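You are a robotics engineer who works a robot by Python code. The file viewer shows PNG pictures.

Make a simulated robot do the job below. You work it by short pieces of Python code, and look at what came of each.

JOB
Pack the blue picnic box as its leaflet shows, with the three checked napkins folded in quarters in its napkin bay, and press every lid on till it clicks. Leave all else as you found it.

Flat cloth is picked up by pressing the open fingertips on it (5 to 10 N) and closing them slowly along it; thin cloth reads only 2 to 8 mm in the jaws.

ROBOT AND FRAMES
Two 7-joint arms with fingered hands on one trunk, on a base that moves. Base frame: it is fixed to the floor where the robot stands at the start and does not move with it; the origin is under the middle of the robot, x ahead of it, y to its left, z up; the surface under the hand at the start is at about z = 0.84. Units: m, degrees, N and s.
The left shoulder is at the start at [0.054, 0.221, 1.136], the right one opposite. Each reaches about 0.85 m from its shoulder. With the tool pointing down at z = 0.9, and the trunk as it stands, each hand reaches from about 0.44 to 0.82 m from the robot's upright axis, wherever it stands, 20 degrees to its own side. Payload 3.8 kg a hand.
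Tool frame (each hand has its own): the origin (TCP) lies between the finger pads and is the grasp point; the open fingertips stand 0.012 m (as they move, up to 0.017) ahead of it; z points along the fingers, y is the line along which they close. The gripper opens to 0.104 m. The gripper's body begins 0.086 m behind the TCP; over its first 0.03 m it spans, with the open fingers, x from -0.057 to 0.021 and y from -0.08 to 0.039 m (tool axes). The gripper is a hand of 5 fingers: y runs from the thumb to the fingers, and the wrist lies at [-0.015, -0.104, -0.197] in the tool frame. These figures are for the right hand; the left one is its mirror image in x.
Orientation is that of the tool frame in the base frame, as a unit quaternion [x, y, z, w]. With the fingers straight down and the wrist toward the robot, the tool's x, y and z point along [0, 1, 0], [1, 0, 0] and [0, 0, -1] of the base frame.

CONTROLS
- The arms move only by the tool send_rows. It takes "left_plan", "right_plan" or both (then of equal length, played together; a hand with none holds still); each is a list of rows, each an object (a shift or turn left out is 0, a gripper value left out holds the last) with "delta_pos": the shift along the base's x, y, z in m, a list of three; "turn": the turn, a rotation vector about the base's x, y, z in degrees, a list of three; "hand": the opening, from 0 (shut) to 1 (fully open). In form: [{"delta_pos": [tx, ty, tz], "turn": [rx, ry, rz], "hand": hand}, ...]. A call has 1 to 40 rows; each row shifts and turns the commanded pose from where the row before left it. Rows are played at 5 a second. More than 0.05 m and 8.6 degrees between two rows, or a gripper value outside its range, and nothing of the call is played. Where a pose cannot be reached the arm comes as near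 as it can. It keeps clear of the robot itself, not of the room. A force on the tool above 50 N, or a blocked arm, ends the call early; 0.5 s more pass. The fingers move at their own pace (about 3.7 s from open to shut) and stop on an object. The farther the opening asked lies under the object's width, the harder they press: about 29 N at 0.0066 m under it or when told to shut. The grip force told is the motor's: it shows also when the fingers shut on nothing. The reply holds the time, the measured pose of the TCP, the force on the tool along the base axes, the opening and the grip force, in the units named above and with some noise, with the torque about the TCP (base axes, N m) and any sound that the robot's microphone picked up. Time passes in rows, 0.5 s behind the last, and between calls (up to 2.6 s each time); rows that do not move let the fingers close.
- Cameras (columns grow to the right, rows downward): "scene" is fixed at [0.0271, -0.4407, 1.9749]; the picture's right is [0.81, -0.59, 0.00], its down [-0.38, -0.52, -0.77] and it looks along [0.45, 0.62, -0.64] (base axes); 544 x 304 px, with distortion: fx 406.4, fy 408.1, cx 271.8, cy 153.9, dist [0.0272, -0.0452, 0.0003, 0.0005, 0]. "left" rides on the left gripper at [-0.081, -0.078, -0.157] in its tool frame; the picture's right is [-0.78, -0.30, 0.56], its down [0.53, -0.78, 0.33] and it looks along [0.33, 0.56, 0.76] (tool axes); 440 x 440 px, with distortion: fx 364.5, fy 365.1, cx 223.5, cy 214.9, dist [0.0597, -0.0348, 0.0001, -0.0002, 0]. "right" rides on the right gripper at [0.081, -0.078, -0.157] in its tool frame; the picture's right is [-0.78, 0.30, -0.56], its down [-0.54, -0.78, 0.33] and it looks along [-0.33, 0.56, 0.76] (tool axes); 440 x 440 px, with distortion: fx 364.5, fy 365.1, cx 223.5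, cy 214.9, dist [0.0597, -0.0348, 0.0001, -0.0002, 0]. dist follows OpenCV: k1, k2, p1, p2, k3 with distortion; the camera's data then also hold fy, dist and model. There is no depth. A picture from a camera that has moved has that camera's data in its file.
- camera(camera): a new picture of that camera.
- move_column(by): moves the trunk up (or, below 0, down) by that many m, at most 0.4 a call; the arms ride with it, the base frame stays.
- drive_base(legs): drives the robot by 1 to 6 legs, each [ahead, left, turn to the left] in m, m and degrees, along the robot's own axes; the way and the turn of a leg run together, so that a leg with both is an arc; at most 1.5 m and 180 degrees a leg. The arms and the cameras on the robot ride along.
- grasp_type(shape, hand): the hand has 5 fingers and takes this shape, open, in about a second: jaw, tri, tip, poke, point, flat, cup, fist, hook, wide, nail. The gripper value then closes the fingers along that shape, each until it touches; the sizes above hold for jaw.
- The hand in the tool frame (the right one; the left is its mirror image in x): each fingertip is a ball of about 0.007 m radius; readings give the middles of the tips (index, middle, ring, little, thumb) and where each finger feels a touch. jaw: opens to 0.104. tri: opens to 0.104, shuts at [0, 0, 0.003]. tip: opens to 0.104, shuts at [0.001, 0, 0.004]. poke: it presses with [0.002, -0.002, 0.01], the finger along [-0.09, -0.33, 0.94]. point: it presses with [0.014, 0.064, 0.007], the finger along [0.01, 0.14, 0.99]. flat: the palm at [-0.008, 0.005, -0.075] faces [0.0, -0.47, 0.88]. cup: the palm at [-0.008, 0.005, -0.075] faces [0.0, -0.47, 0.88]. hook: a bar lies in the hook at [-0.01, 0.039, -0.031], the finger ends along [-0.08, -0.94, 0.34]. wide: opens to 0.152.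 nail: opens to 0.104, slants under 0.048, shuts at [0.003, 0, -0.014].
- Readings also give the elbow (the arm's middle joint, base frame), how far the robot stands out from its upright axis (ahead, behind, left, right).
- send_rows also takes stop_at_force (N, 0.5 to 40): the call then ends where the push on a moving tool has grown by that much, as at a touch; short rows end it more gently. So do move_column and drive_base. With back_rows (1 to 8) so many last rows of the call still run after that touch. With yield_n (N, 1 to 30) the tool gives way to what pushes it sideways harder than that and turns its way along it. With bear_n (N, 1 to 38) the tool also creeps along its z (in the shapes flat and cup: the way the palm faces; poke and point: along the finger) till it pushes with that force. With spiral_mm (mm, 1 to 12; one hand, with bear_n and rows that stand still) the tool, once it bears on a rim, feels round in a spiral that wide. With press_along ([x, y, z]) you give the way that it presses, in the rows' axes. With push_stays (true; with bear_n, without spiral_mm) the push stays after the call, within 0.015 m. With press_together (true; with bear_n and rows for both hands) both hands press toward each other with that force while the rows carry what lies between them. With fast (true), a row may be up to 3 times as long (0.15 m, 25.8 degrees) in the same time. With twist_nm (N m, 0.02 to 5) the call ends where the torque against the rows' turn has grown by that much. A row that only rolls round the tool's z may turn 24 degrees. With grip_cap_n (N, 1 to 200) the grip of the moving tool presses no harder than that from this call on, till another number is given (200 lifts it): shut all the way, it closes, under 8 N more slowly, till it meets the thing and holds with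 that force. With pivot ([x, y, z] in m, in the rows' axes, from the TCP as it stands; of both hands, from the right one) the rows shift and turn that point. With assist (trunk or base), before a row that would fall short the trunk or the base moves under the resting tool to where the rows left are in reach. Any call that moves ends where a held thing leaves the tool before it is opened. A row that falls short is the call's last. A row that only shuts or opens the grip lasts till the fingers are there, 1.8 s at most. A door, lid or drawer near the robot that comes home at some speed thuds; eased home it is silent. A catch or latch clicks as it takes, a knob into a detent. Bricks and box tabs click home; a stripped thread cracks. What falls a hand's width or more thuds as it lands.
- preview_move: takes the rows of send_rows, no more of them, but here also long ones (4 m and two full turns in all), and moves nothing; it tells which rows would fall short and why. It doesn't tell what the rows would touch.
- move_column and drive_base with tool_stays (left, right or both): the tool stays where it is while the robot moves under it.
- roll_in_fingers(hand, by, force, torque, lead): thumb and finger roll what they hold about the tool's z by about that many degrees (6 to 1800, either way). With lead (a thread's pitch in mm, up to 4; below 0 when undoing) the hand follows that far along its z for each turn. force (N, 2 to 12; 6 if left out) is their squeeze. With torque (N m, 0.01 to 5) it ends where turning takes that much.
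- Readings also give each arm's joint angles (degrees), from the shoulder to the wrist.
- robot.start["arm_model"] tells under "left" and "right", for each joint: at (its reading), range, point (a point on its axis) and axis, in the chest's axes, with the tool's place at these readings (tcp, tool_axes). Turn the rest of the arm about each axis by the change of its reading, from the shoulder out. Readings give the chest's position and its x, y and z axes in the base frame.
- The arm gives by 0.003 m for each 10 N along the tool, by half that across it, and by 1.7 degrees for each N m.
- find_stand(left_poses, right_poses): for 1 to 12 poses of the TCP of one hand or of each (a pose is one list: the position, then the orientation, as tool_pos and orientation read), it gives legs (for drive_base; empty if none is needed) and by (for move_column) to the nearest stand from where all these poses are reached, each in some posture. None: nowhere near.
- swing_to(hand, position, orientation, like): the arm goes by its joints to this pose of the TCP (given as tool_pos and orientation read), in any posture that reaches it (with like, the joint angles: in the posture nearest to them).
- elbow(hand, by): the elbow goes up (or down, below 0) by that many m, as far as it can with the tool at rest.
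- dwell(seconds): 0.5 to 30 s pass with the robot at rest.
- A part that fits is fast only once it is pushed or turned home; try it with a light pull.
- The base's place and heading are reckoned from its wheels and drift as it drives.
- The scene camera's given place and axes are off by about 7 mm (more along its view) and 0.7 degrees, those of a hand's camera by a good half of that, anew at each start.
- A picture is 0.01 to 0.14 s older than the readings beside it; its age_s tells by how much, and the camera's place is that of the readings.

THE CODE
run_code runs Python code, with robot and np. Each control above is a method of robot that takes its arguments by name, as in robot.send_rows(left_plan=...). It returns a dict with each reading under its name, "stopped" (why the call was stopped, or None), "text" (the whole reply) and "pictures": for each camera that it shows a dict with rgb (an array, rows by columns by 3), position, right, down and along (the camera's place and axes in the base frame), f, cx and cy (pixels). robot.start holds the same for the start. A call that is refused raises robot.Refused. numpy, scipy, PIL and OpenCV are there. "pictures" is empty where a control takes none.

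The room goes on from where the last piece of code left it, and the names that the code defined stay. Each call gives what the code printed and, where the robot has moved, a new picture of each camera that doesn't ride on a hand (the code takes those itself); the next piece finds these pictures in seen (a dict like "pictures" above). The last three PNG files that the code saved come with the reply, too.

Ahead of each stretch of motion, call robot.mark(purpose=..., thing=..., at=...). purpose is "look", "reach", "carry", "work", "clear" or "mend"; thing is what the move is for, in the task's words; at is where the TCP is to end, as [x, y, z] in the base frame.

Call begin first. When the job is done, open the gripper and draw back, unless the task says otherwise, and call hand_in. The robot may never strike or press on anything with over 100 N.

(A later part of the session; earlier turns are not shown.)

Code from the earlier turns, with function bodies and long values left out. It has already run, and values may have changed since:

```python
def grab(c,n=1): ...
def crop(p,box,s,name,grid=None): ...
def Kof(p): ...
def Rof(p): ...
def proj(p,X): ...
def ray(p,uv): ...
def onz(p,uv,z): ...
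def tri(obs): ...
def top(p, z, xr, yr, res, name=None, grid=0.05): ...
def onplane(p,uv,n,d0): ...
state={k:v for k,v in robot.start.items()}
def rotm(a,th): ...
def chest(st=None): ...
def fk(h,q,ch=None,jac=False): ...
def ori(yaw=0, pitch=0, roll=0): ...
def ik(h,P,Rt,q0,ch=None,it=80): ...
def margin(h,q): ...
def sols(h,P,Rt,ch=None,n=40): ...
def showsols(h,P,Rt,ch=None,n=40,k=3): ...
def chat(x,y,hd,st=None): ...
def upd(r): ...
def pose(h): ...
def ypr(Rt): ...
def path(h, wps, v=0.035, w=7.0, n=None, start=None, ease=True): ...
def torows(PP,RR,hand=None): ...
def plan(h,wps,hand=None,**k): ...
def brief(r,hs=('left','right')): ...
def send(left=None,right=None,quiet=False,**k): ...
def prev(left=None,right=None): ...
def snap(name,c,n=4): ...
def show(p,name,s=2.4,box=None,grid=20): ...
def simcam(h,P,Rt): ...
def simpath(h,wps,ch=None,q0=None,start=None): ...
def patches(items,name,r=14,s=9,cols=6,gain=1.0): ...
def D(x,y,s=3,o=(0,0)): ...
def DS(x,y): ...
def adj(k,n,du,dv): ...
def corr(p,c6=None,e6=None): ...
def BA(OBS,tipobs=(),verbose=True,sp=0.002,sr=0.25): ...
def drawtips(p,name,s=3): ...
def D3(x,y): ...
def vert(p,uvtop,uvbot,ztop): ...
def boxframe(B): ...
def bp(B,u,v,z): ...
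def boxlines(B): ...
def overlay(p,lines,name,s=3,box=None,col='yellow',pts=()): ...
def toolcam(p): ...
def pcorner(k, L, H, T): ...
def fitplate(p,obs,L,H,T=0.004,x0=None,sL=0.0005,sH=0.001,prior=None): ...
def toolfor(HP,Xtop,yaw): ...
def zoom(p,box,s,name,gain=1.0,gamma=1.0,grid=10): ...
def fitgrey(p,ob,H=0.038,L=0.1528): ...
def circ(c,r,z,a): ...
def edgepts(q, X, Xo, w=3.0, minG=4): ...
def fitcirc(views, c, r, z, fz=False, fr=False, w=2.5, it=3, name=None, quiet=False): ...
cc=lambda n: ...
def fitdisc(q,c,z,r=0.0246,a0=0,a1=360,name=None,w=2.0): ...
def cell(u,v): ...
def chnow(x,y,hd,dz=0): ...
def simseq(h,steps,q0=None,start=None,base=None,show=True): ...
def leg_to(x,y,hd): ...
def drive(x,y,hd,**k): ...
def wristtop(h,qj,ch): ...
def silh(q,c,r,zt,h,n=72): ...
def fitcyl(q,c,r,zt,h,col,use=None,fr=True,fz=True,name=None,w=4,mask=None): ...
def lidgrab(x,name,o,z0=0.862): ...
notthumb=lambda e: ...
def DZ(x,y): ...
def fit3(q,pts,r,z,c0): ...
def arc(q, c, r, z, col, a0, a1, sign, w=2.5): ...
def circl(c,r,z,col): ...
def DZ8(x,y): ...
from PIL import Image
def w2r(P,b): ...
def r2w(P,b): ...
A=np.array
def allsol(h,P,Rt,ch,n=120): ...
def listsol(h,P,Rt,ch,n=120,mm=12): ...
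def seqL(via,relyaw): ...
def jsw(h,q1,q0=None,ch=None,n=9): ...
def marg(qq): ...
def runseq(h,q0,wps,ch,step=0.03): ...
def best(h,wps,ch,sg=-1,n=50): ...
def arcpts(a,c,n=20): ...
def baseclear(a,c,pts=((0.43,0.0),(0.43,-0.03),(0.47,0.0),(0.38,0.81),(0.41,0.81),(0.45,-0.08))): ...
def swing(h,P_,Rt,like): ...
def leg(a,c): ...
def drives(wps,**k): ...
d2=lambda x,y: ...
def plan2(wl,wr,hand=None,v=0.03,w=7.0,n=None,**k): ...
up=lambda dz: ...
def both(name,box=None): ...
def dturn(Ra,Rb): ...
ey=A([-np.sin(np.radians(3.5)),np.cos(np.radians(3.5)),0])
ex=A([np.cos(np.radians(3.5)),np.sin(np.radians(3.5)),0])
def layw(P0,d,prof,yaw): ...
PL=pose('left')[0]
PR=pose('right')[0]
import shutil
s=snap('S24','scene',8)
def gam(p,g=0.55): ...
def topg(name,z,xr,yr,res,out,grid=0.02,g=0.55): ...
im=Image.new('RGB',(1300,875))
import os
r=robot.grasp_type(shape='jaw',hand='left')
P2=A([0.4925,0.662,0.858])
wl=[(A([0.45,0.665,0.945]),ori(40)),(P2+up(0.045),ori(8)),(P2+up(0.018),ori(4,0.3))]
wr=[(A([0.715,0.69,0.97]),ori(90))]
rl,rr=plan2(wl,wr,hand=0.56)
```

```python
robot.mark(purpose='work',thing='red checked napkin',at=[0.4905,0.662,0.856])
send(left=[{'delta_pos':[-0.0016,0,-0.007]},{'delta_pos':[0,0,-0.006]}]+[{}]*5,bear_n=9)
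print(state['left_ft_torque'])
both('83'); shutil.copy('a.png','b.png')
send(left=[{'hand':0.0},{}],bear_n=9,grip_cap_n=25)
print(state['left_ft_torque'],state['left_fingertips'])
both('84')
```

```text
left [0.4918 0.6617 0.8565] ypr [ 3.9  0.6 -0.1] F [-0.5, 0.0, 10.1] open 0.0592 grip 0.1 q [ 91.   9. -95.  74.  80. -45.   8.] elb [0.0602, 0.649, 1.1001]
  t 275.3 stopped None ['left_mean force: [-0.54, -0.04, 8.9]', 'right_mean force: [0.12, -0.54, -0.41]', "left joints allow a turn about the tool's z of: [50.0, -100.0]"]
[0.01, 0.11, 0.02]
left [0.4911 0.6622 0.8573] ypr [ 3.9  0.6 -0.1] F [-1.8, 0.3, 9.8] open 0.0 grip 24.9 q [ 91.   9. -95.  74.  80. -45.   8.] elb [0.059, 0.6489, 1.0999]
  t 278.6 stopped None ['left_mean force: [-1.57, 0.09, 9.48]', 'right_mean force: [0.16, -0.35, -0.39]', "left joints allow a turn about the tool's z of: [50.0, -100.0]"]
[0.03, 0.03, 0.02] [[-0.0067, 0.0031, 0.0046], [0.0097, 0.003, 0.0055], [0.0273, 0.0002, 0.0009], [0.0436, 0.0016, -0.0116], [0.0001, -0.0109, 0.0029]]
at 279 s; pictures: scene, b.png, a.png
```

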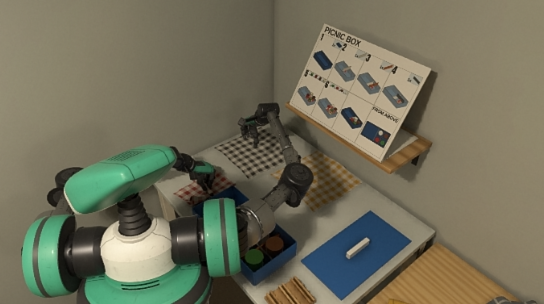

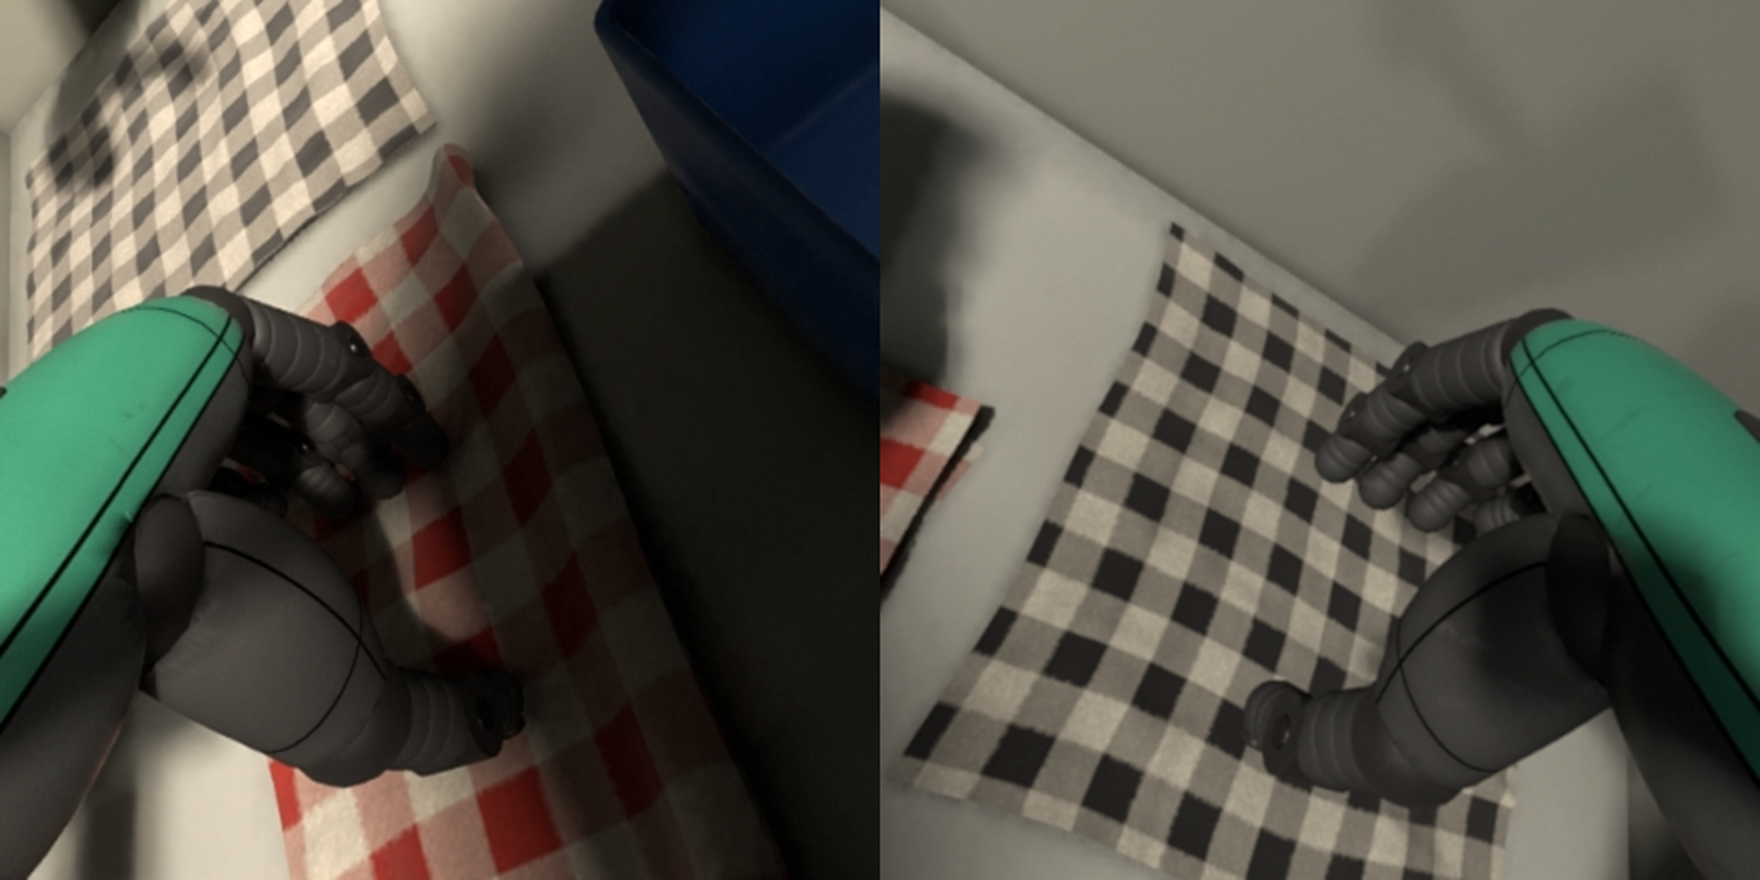

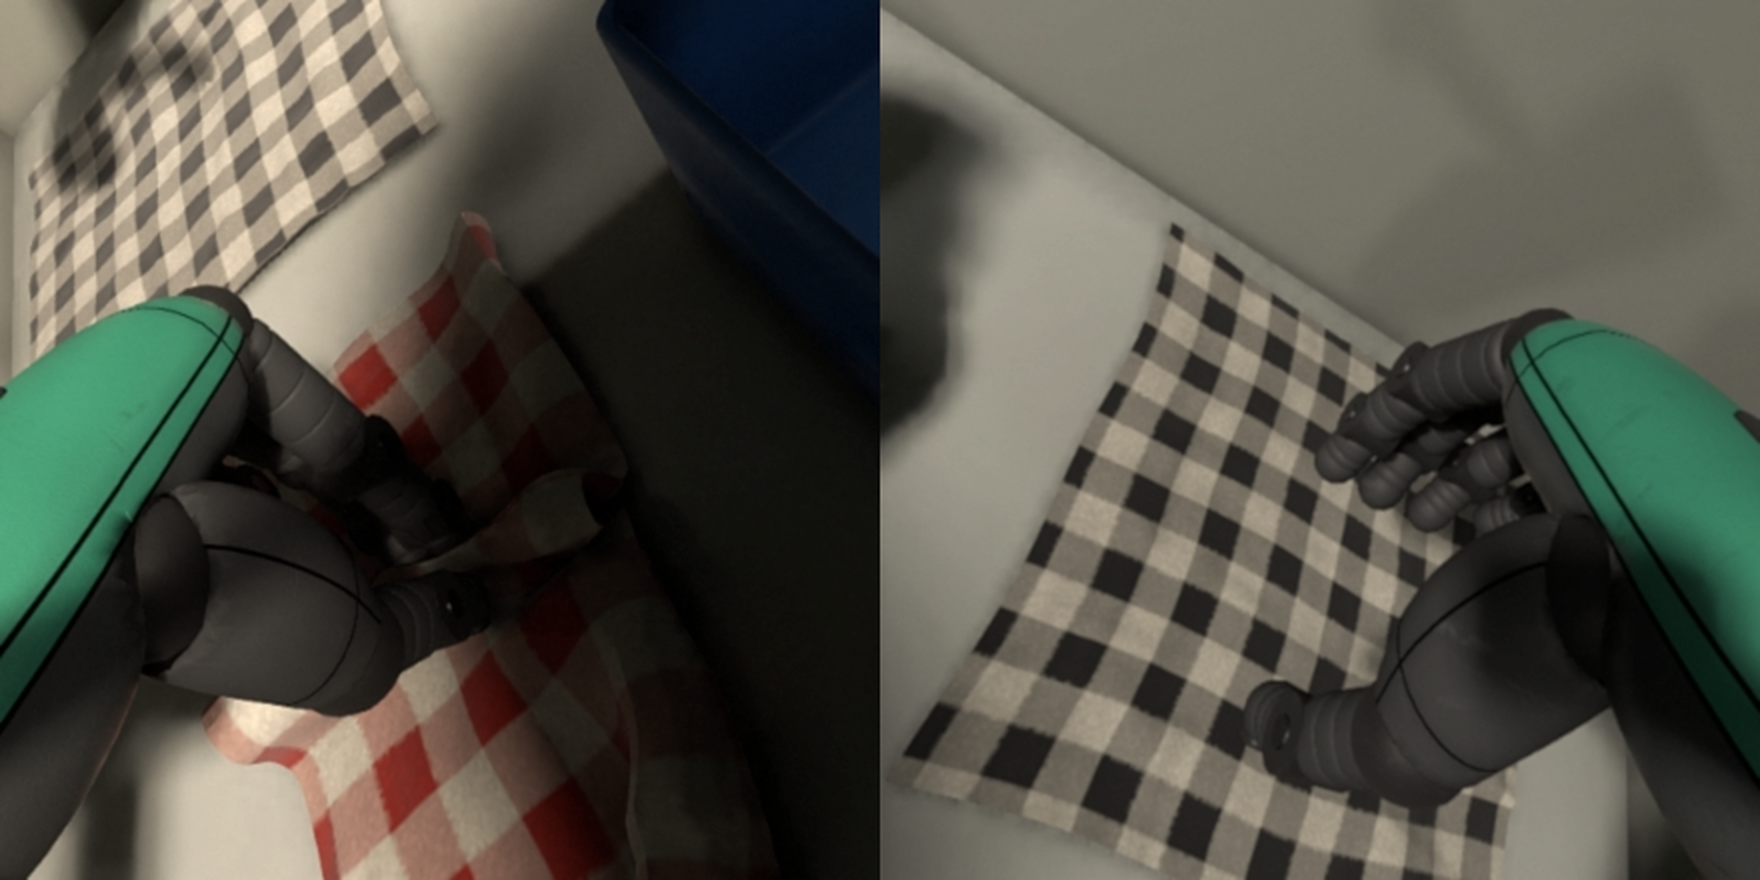

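```python
def bothg(name,g=0.6,out='a.png'):
    pl=snap('L'+name,'left'); pr=snap('R'+name,'right')
    im=np.hstack([pl['rgb'],pr['rgb']]).astype(float)
    Image.fromarray(np.clip(255*(im/255)**g*1.1,0,255).astype('uint8')).resize((1760,880),Image.LANCZOS).save(out)
bothg('84b',out='c.png')
PL=pose('left')[0]
robot.mark(purpose='carry',thing='red checked napkin',at=[0.45,0.446,0.88])
send(left=plan('left',[(PL+up(0.065),ori(4))],v=0.014)+[{}])
bothg('85')
s=snap('S25','scene',8)
zoom(s,(140,100,300,240),7,'b.png',gain=1.3,grid=20)
```

```text
left [0.4909 0.6624 0.9173] ypr [ 4.  -0.2 -0.2] F [-0.1, -0.2, -0.3] open 0.0 grip 25.1 q [ 96.  10. -90.  76.  83. -52.   8.] elb [0.0569, 0.6521, 1.1248]
  t 280.6 stopped None ["left joints allow a turn about the tool's z of: [50.0, -100.0]"]
at 281 s; pictures: scene, c.png, a.png, b.png
```

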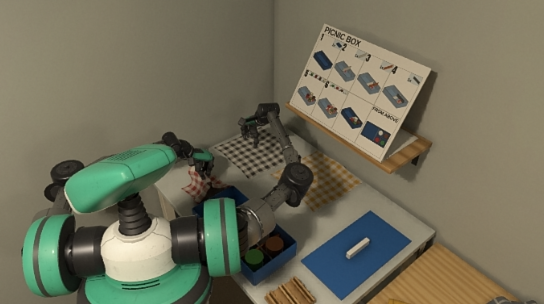

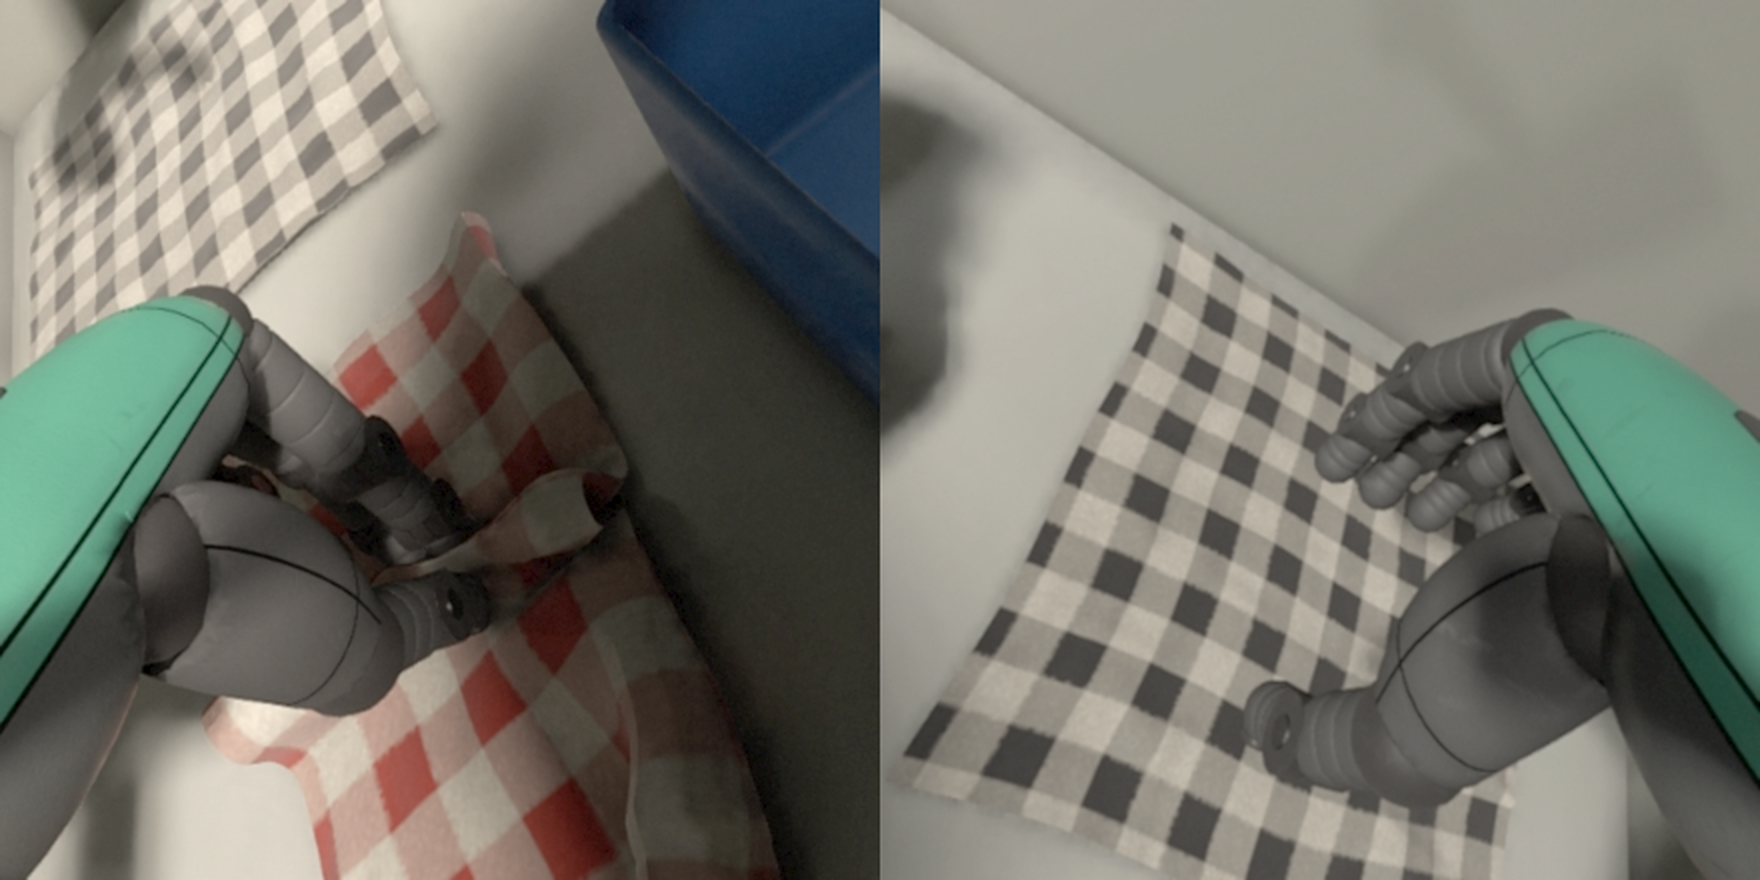

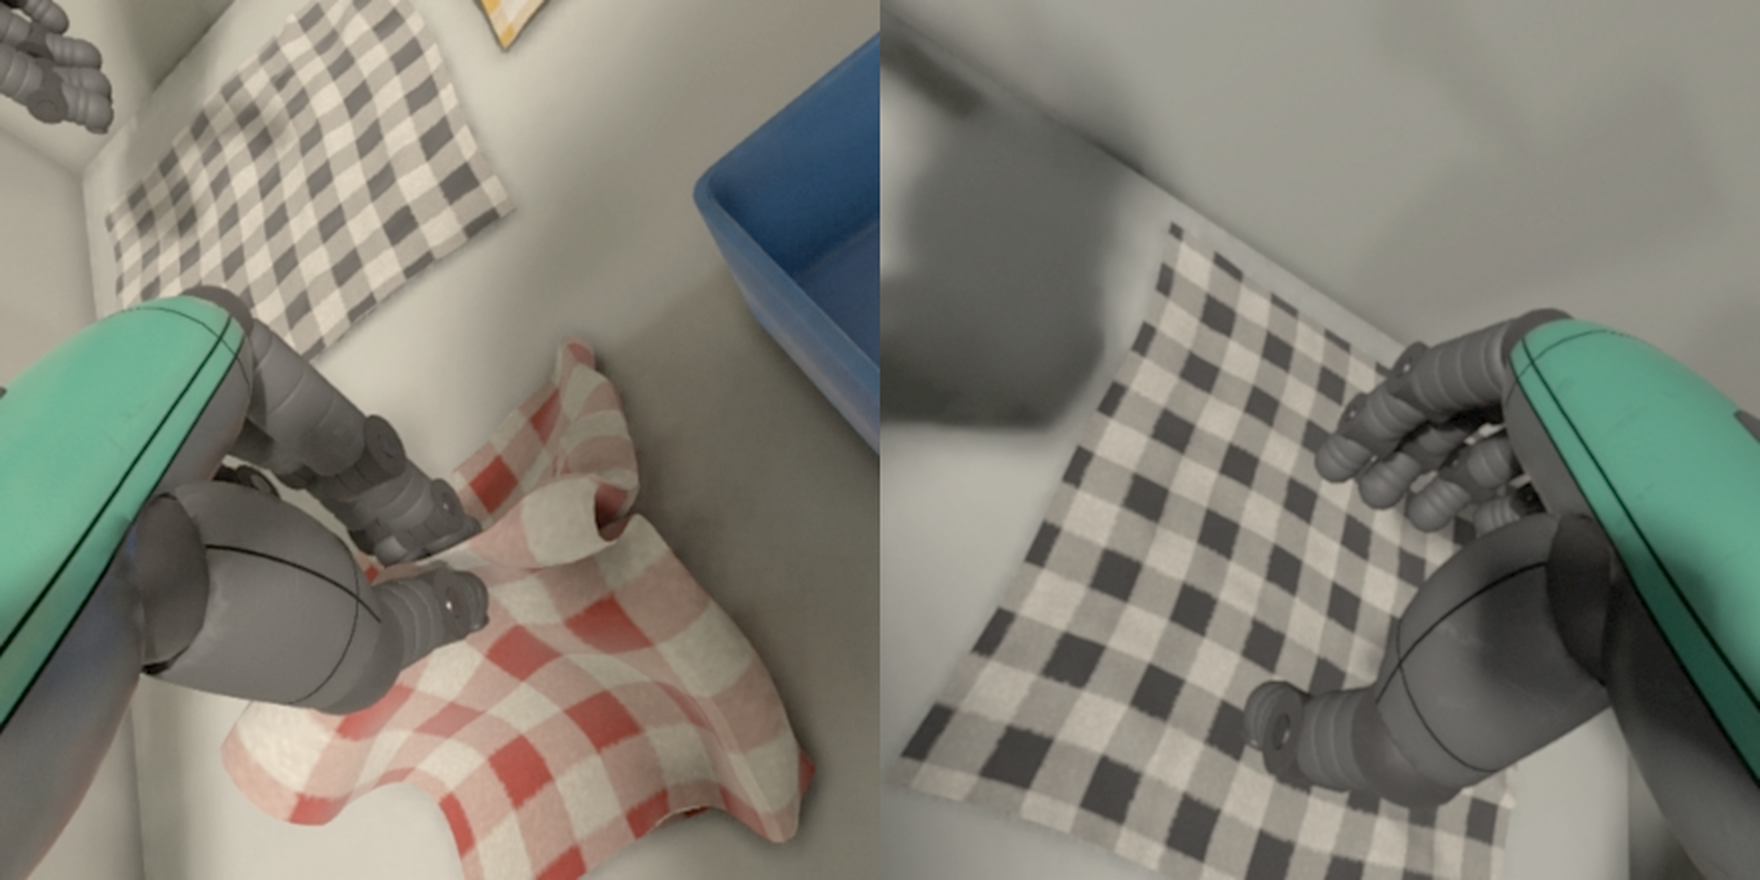

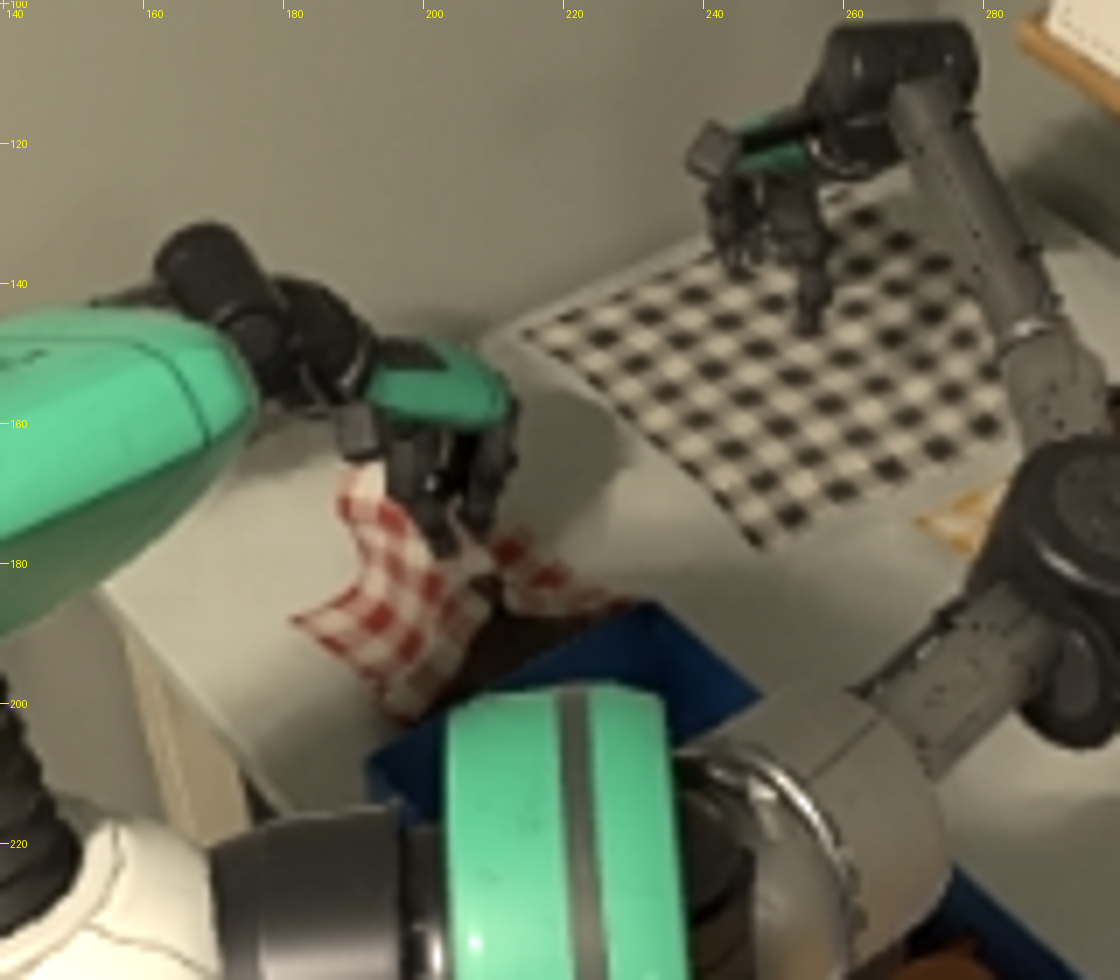

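```python
PL=pose('left')[0]
rows=plan('left',[(A([0.491,0.662,1.0]),ori(4)),(A([0.497,0.63,1.055]),ori(4))],v=0.018)
prev(left=rows)
send(left=rows+[{}])
bothg('86')
s=snap('S26','scene',8)
zoom(s,(140,100,300,240),7,'b.png',gain=1.3,grid=20)
```

```text
every row is in reach
left [0.497  0.63   1.0552] ypr [3.9 0.1 0.2] F [-0.1, 0.1, -0.2] open 0.0 grip 25.0 q [109.   7. -84.  76.  91. -63.  11.] elb [0.067, 0.6428, 1.1931]
  t 283.2 stopped None ["left joints allow a turn about the tool's z of: [60.0, -100.0]"]
at 284 s; pictures: scene, a.png, b.png
```

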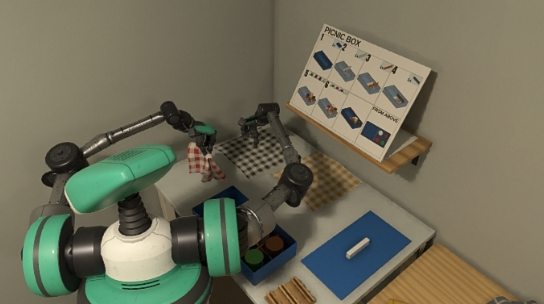

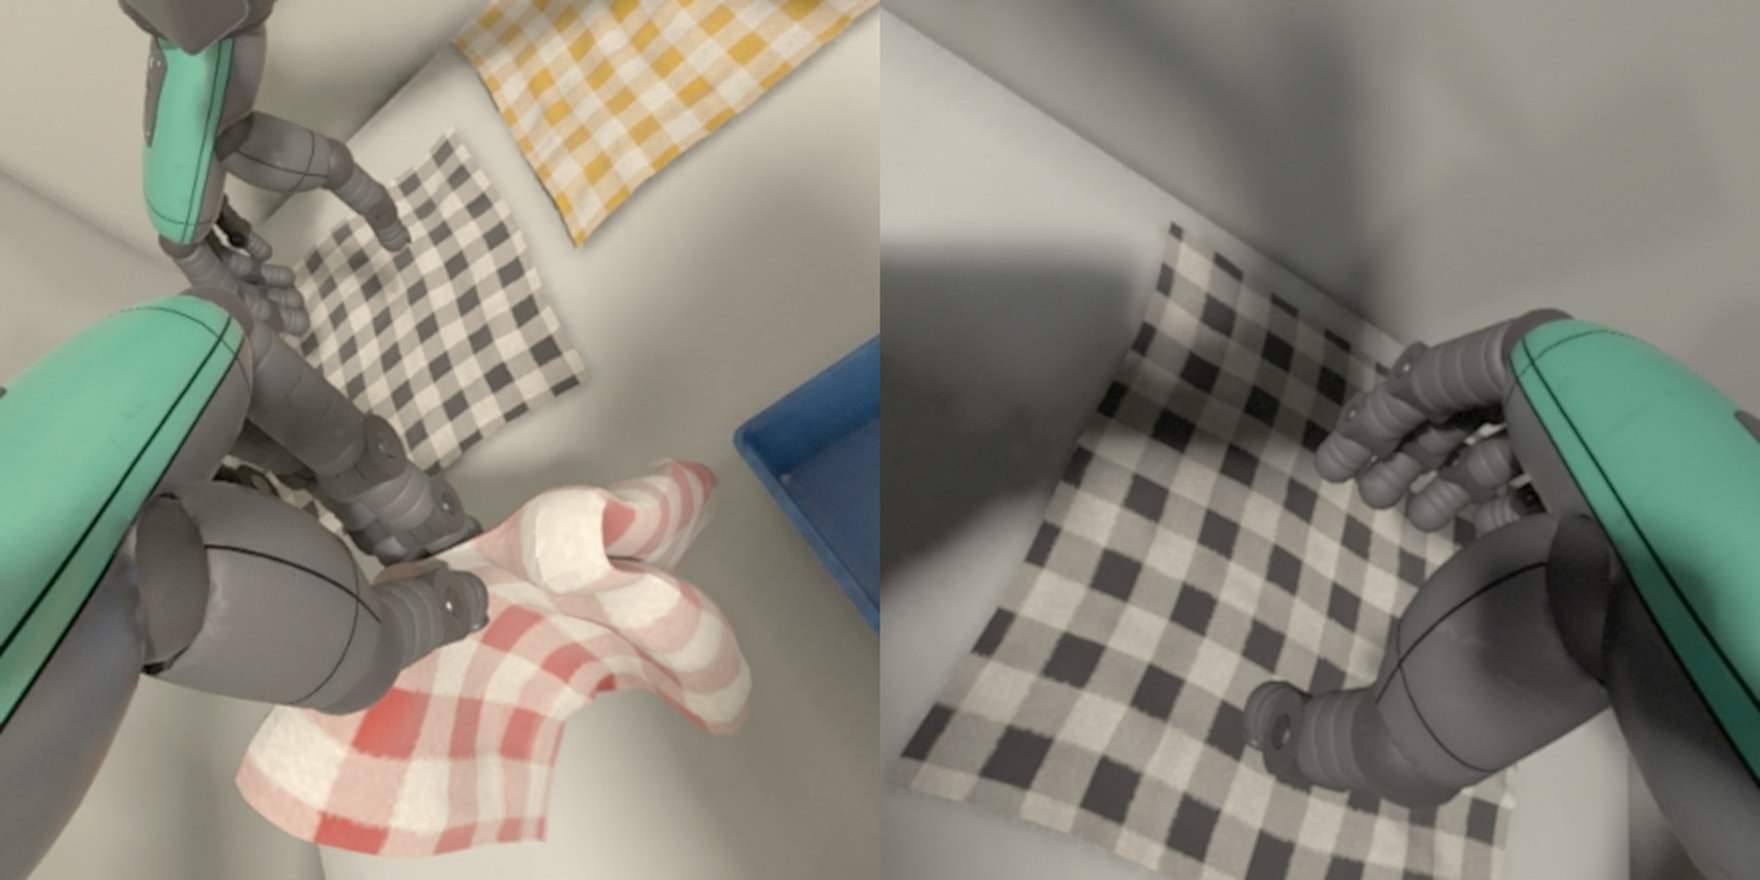

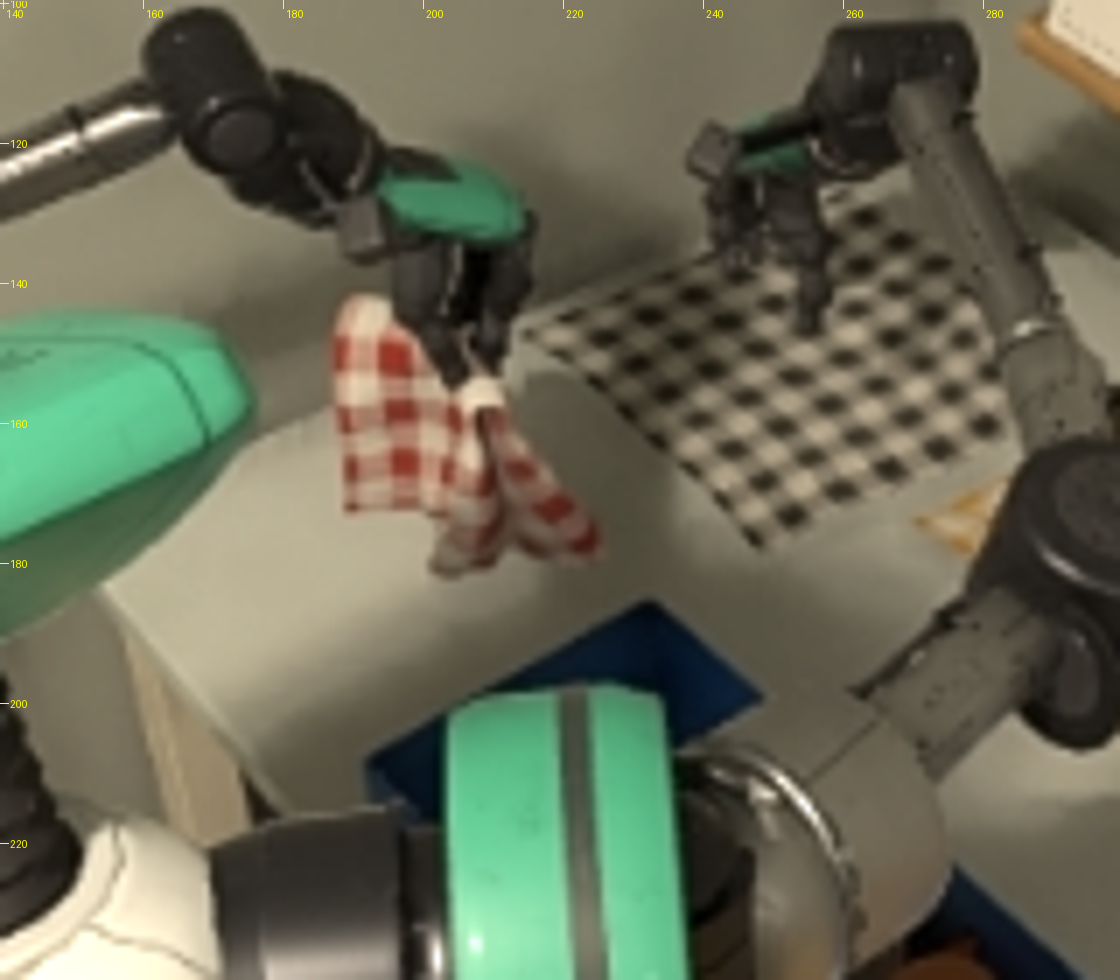

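```python
topg('L86',0.911,(0.45,0.66),(0.40,0.66),0.0003,'a.png')
topg('L85',0.911,(0.45,0.66),(0.40,0.66),0.0003,'b.png')
topg('R79',0.911,(0.45,0.66),(0.40,0.66),0.0003,'c.png',g=0.45)
```

```text
at 284 s; pictures: a.png, b.png, c.png
```

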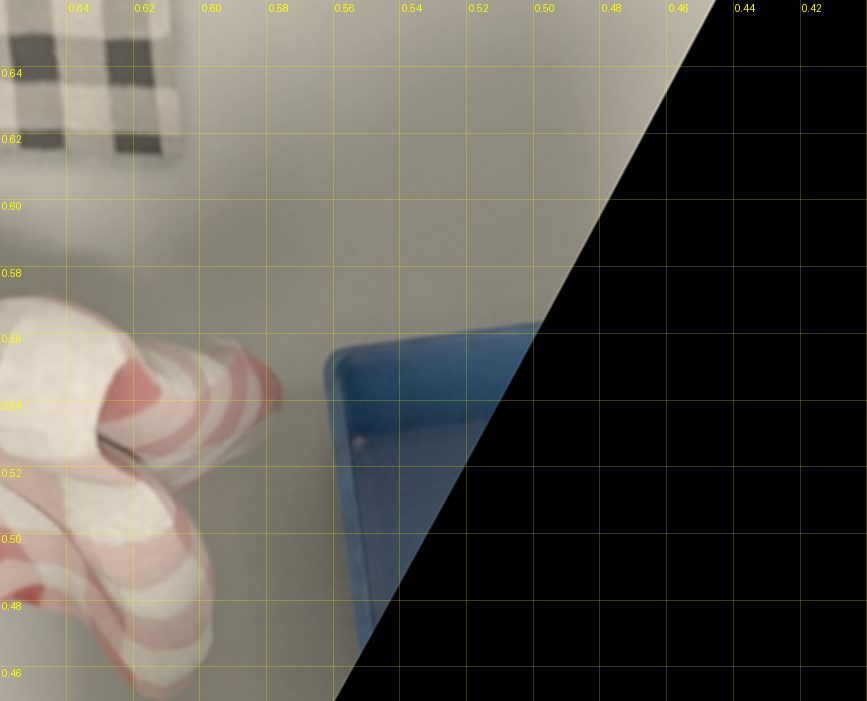

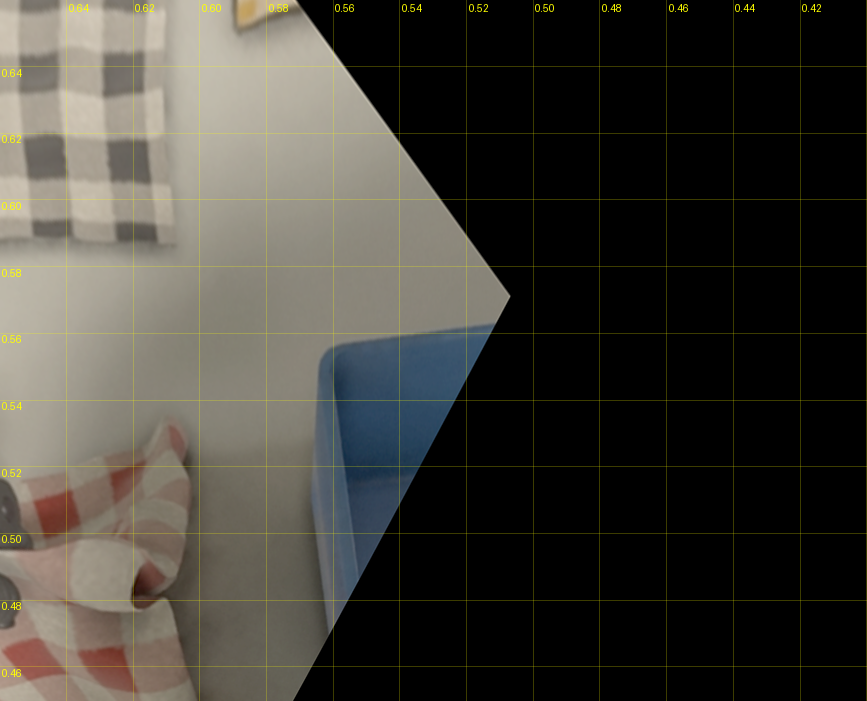

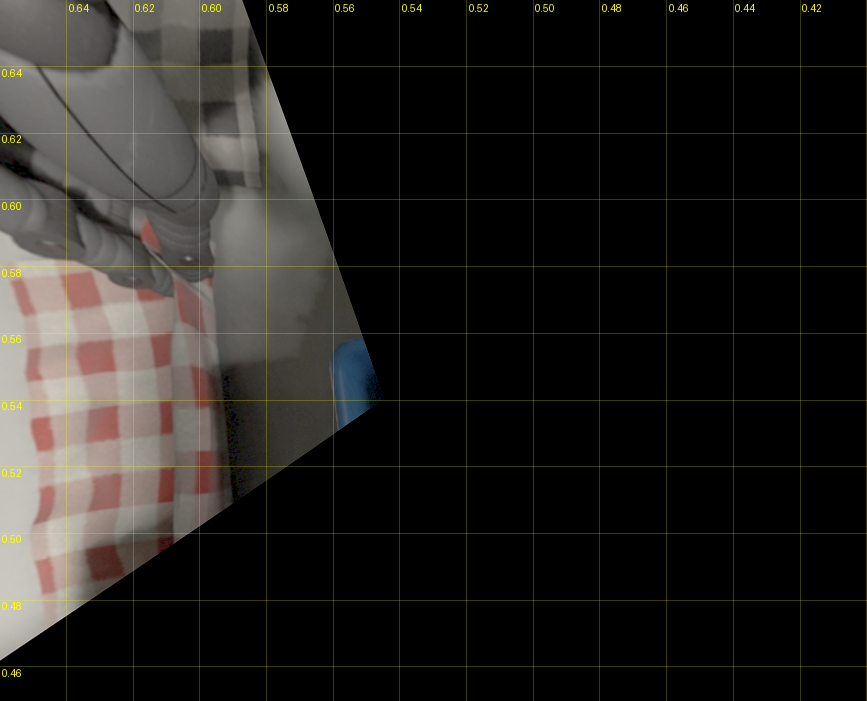

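```python
BC=A([0.4745,0.4577,0]); BYW=6.5
def bay(u,v,z,c=None,yw=None):
    c=BC if c is None else c; yw=BYW if yw is None else yw
    cs,sn=np.cos(np.radians(yw)),np.sin(np.radians(yw)); return A([c[0]+cs*u-sn*v,c[1]+sn*u+cs*v,z])
W1=[(bay(0.01,0.15,1.0),ori(96)),(bay(0.01,0.11,0.975),ori(96)),(bay(0.01,0.02,0.945),ori(96)),(bay(0.01,-0.05,0.895),ori(96))]
m,e,els,qs=runseq('left',state['left_joint angles'],W1,None); print(m,e,np.round(qs))
prev(left=plan('left',W1))
W2=[(bay(0.135,-0.01,1.045),ori(6.5)),(bay(0.135,-0.01,0.985),ori(6.5)),(bay(0.03,-0.01,0.95),ori(6.5)),(bay(-0.045,-0.01,0.895),ori(6.5))]
m,e,els,qs=runseq('left',state['left_joint angles'],W2,None); print(m,e,np.round(qs))
prev(left=plan('left',W2))
```

```text
0.0 0.04342880313706624 [[ 117.  -12.  -99.   73.   78.  -99.  114.]
 [ 116.  -16.  -99.   75.   78. -100.  120.]
 [  96.  -23.  -88.   78.   58. -115.  125.]
 [  85.  -23.  -90.   86.   49. -115.  132.]]
left hand would fall short: row 19, 20, 21, 22 (row 19: joint 2, 6 at its end (1 is at the shoulder); short by 0.029 m and 0.0 degrees; no clear posture reaches the last pose from here; it does with the base -0.071 m ahead and -0.071 to the left; it does with the tool turned by [-30.0, -3.0, 0.0] degrees about the base axes; with assist the robot looks for a place from which the rows are in reach)
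0.0 0.0019314416030917023 [[ 117.  -23.  -90.   59.   91.  -59.   29.]
 [ 109.  -23.  -93.   61.   83.  -56.   32.]
 [ 112.   -4.  -98.   96.   73.  -54.   53.]
 [ 110.    5. -105.  115.   59.  -53.   67.]]
every row is in reach
at 284 s; pictures: scene
```

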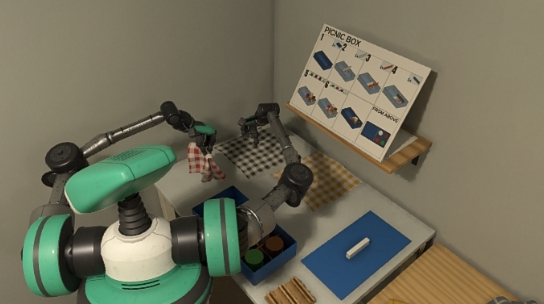

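```python
o=ori(6.5)
W2=[(A([0.505,0.52,1.052]),o),(bay(0.095,-0.01,1.045),o),(bay(0.118,-0.01,1.015),o),(bay(0.112,-0.01,0.985),o),(bay(0.05,-0.01,0.958),o)]
rows=plan('left',W2,v=0.02)
prev(left=rows)
robot.mark(purpose='carry',thing='red checked napkin',at=[float(x) for x in bay(-0.045,-0.01,0.89)])
send(left=rows)
bothg('87')
s=snap('S27','scene',8)
zoom(s,(160,120,320,260),7,'b.png',gain=1.3,grid=20)
```

```text
every row is in reach
left [0.5253 0.4534 0.9578] ypr [ 6.8 -0.2  0. ] F [-0.2, -0.1, -0.5] open 0.0 grip 24.8 q [106.  -7. -93.  91.  71. -59.  48.] elb [0.1288, 0.6082, 1.1739]
  t 287.8 stopped None ["left joints allow a turn about the tool's z of: [80.0, -50.0]"]
at 288 s; pictures: scene, a.png, b.png
```

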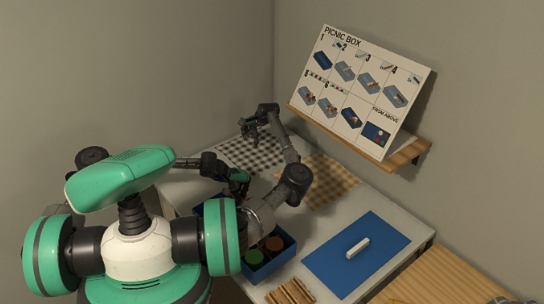

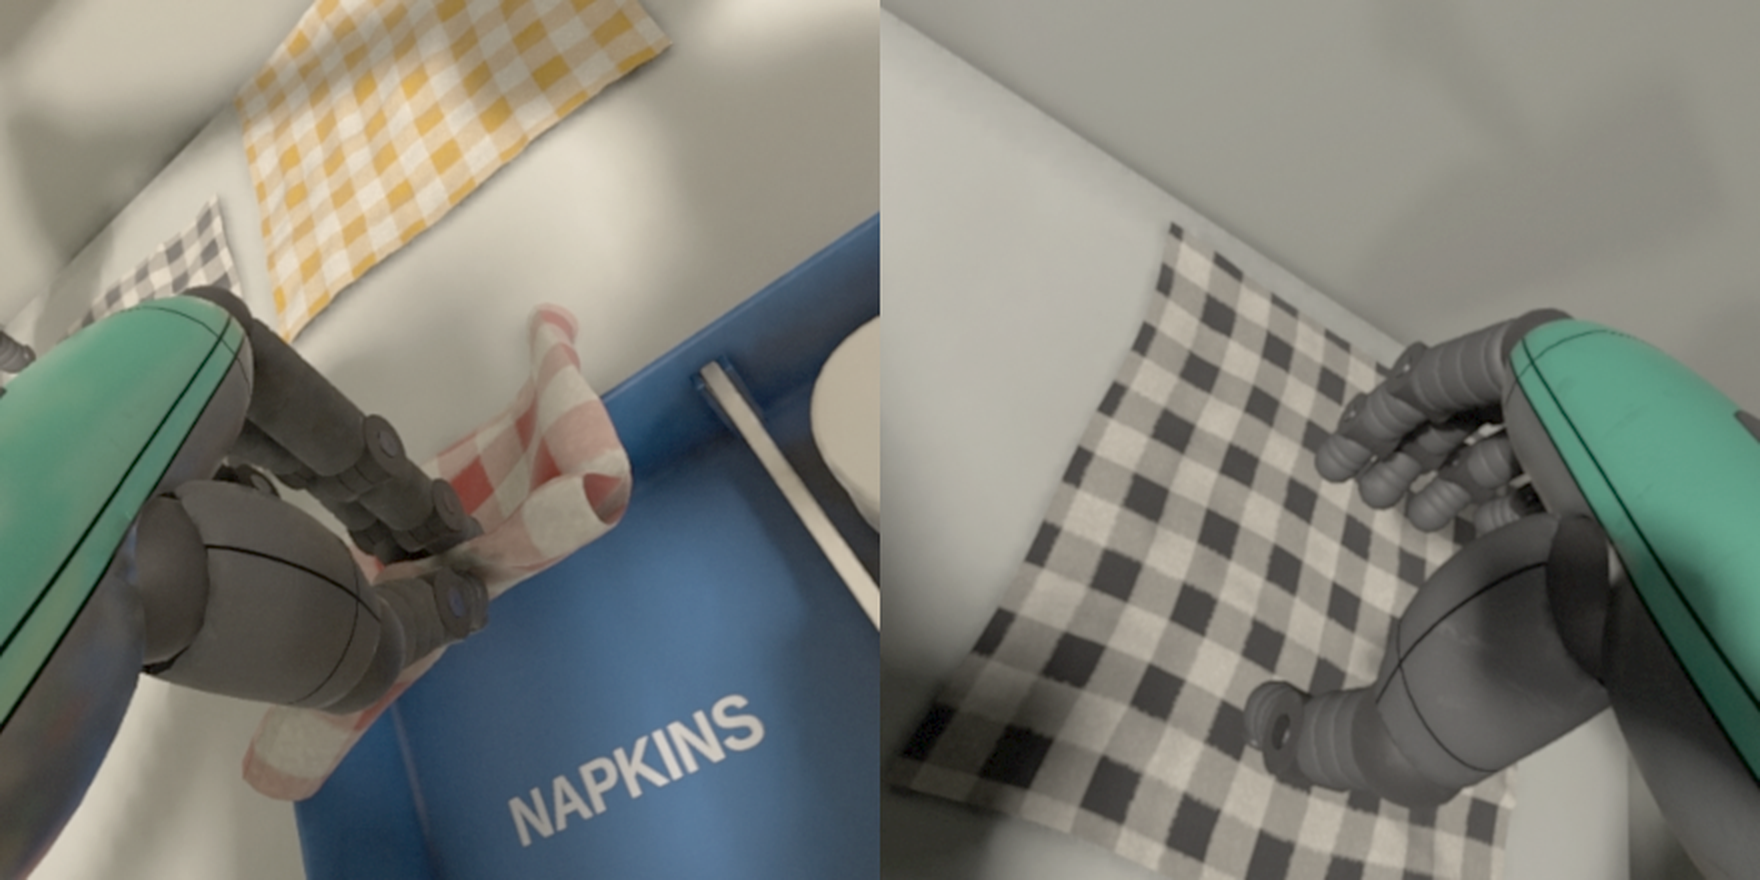

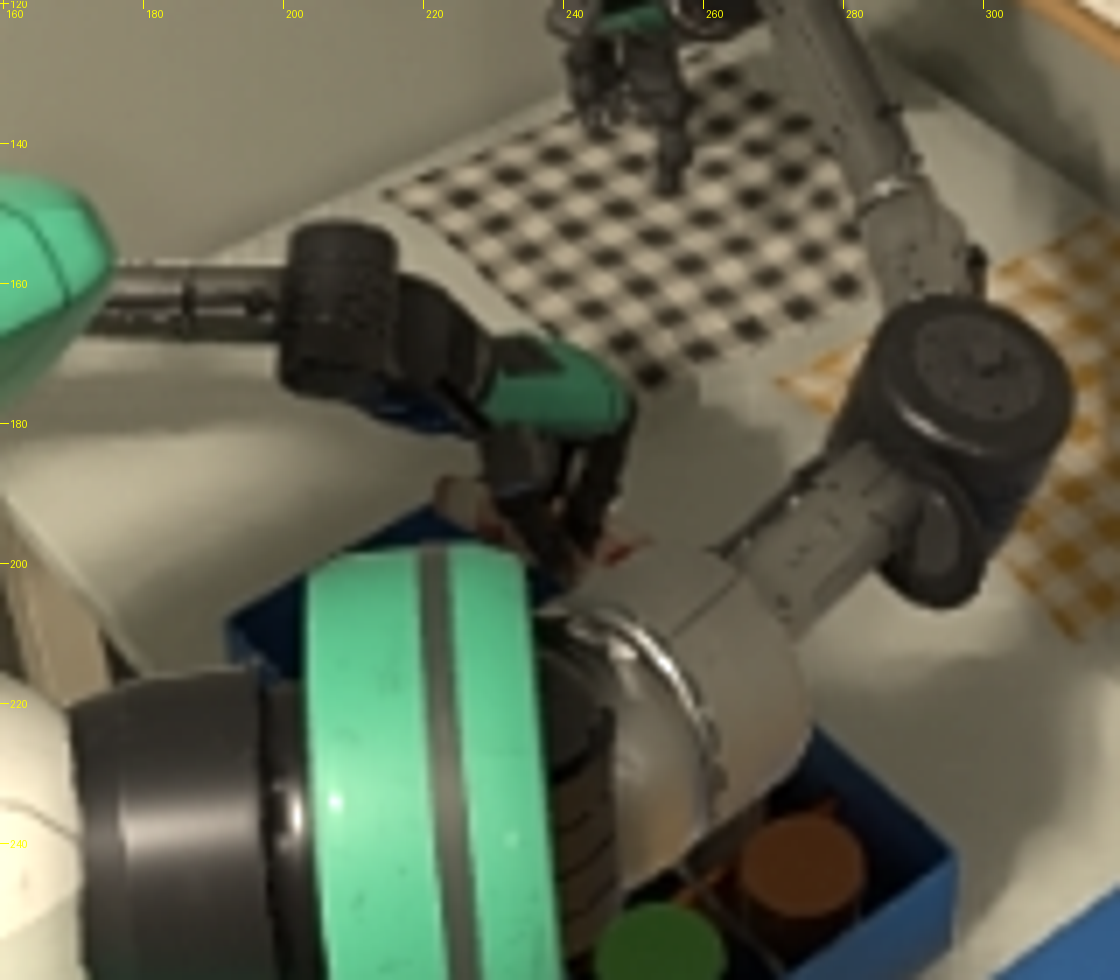

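```python
rows=plan('left',[(bay(-0.01,-0.011,0.925),o),(bay(-0.045,-0.012,0.897),o)],v=0.014)
send(left=rows+[{}],stop_at_force=5)
bothg('88')
s=snap('S28','scene',8)
zoom(s,(160,120,320,260),7,'b.png',gain=1.3,grid=20)
```

```text
left [0.4309 0.4397 0.8971] ypr [ 6.5  0.1 -0.1] F [-0.1, 0.4, 0.2] open 0.0 grip 25.2 q [ 99.   7. -98. 115.  55. -61.  61.] elb [0.0701, 0.6471, 1.1369]
  t 293.4 stopped None ["left joints allow a turn about the tool's z of: [140.0, -90.0]"]
at 293 s; pictures: scene, a.png, b.png
```

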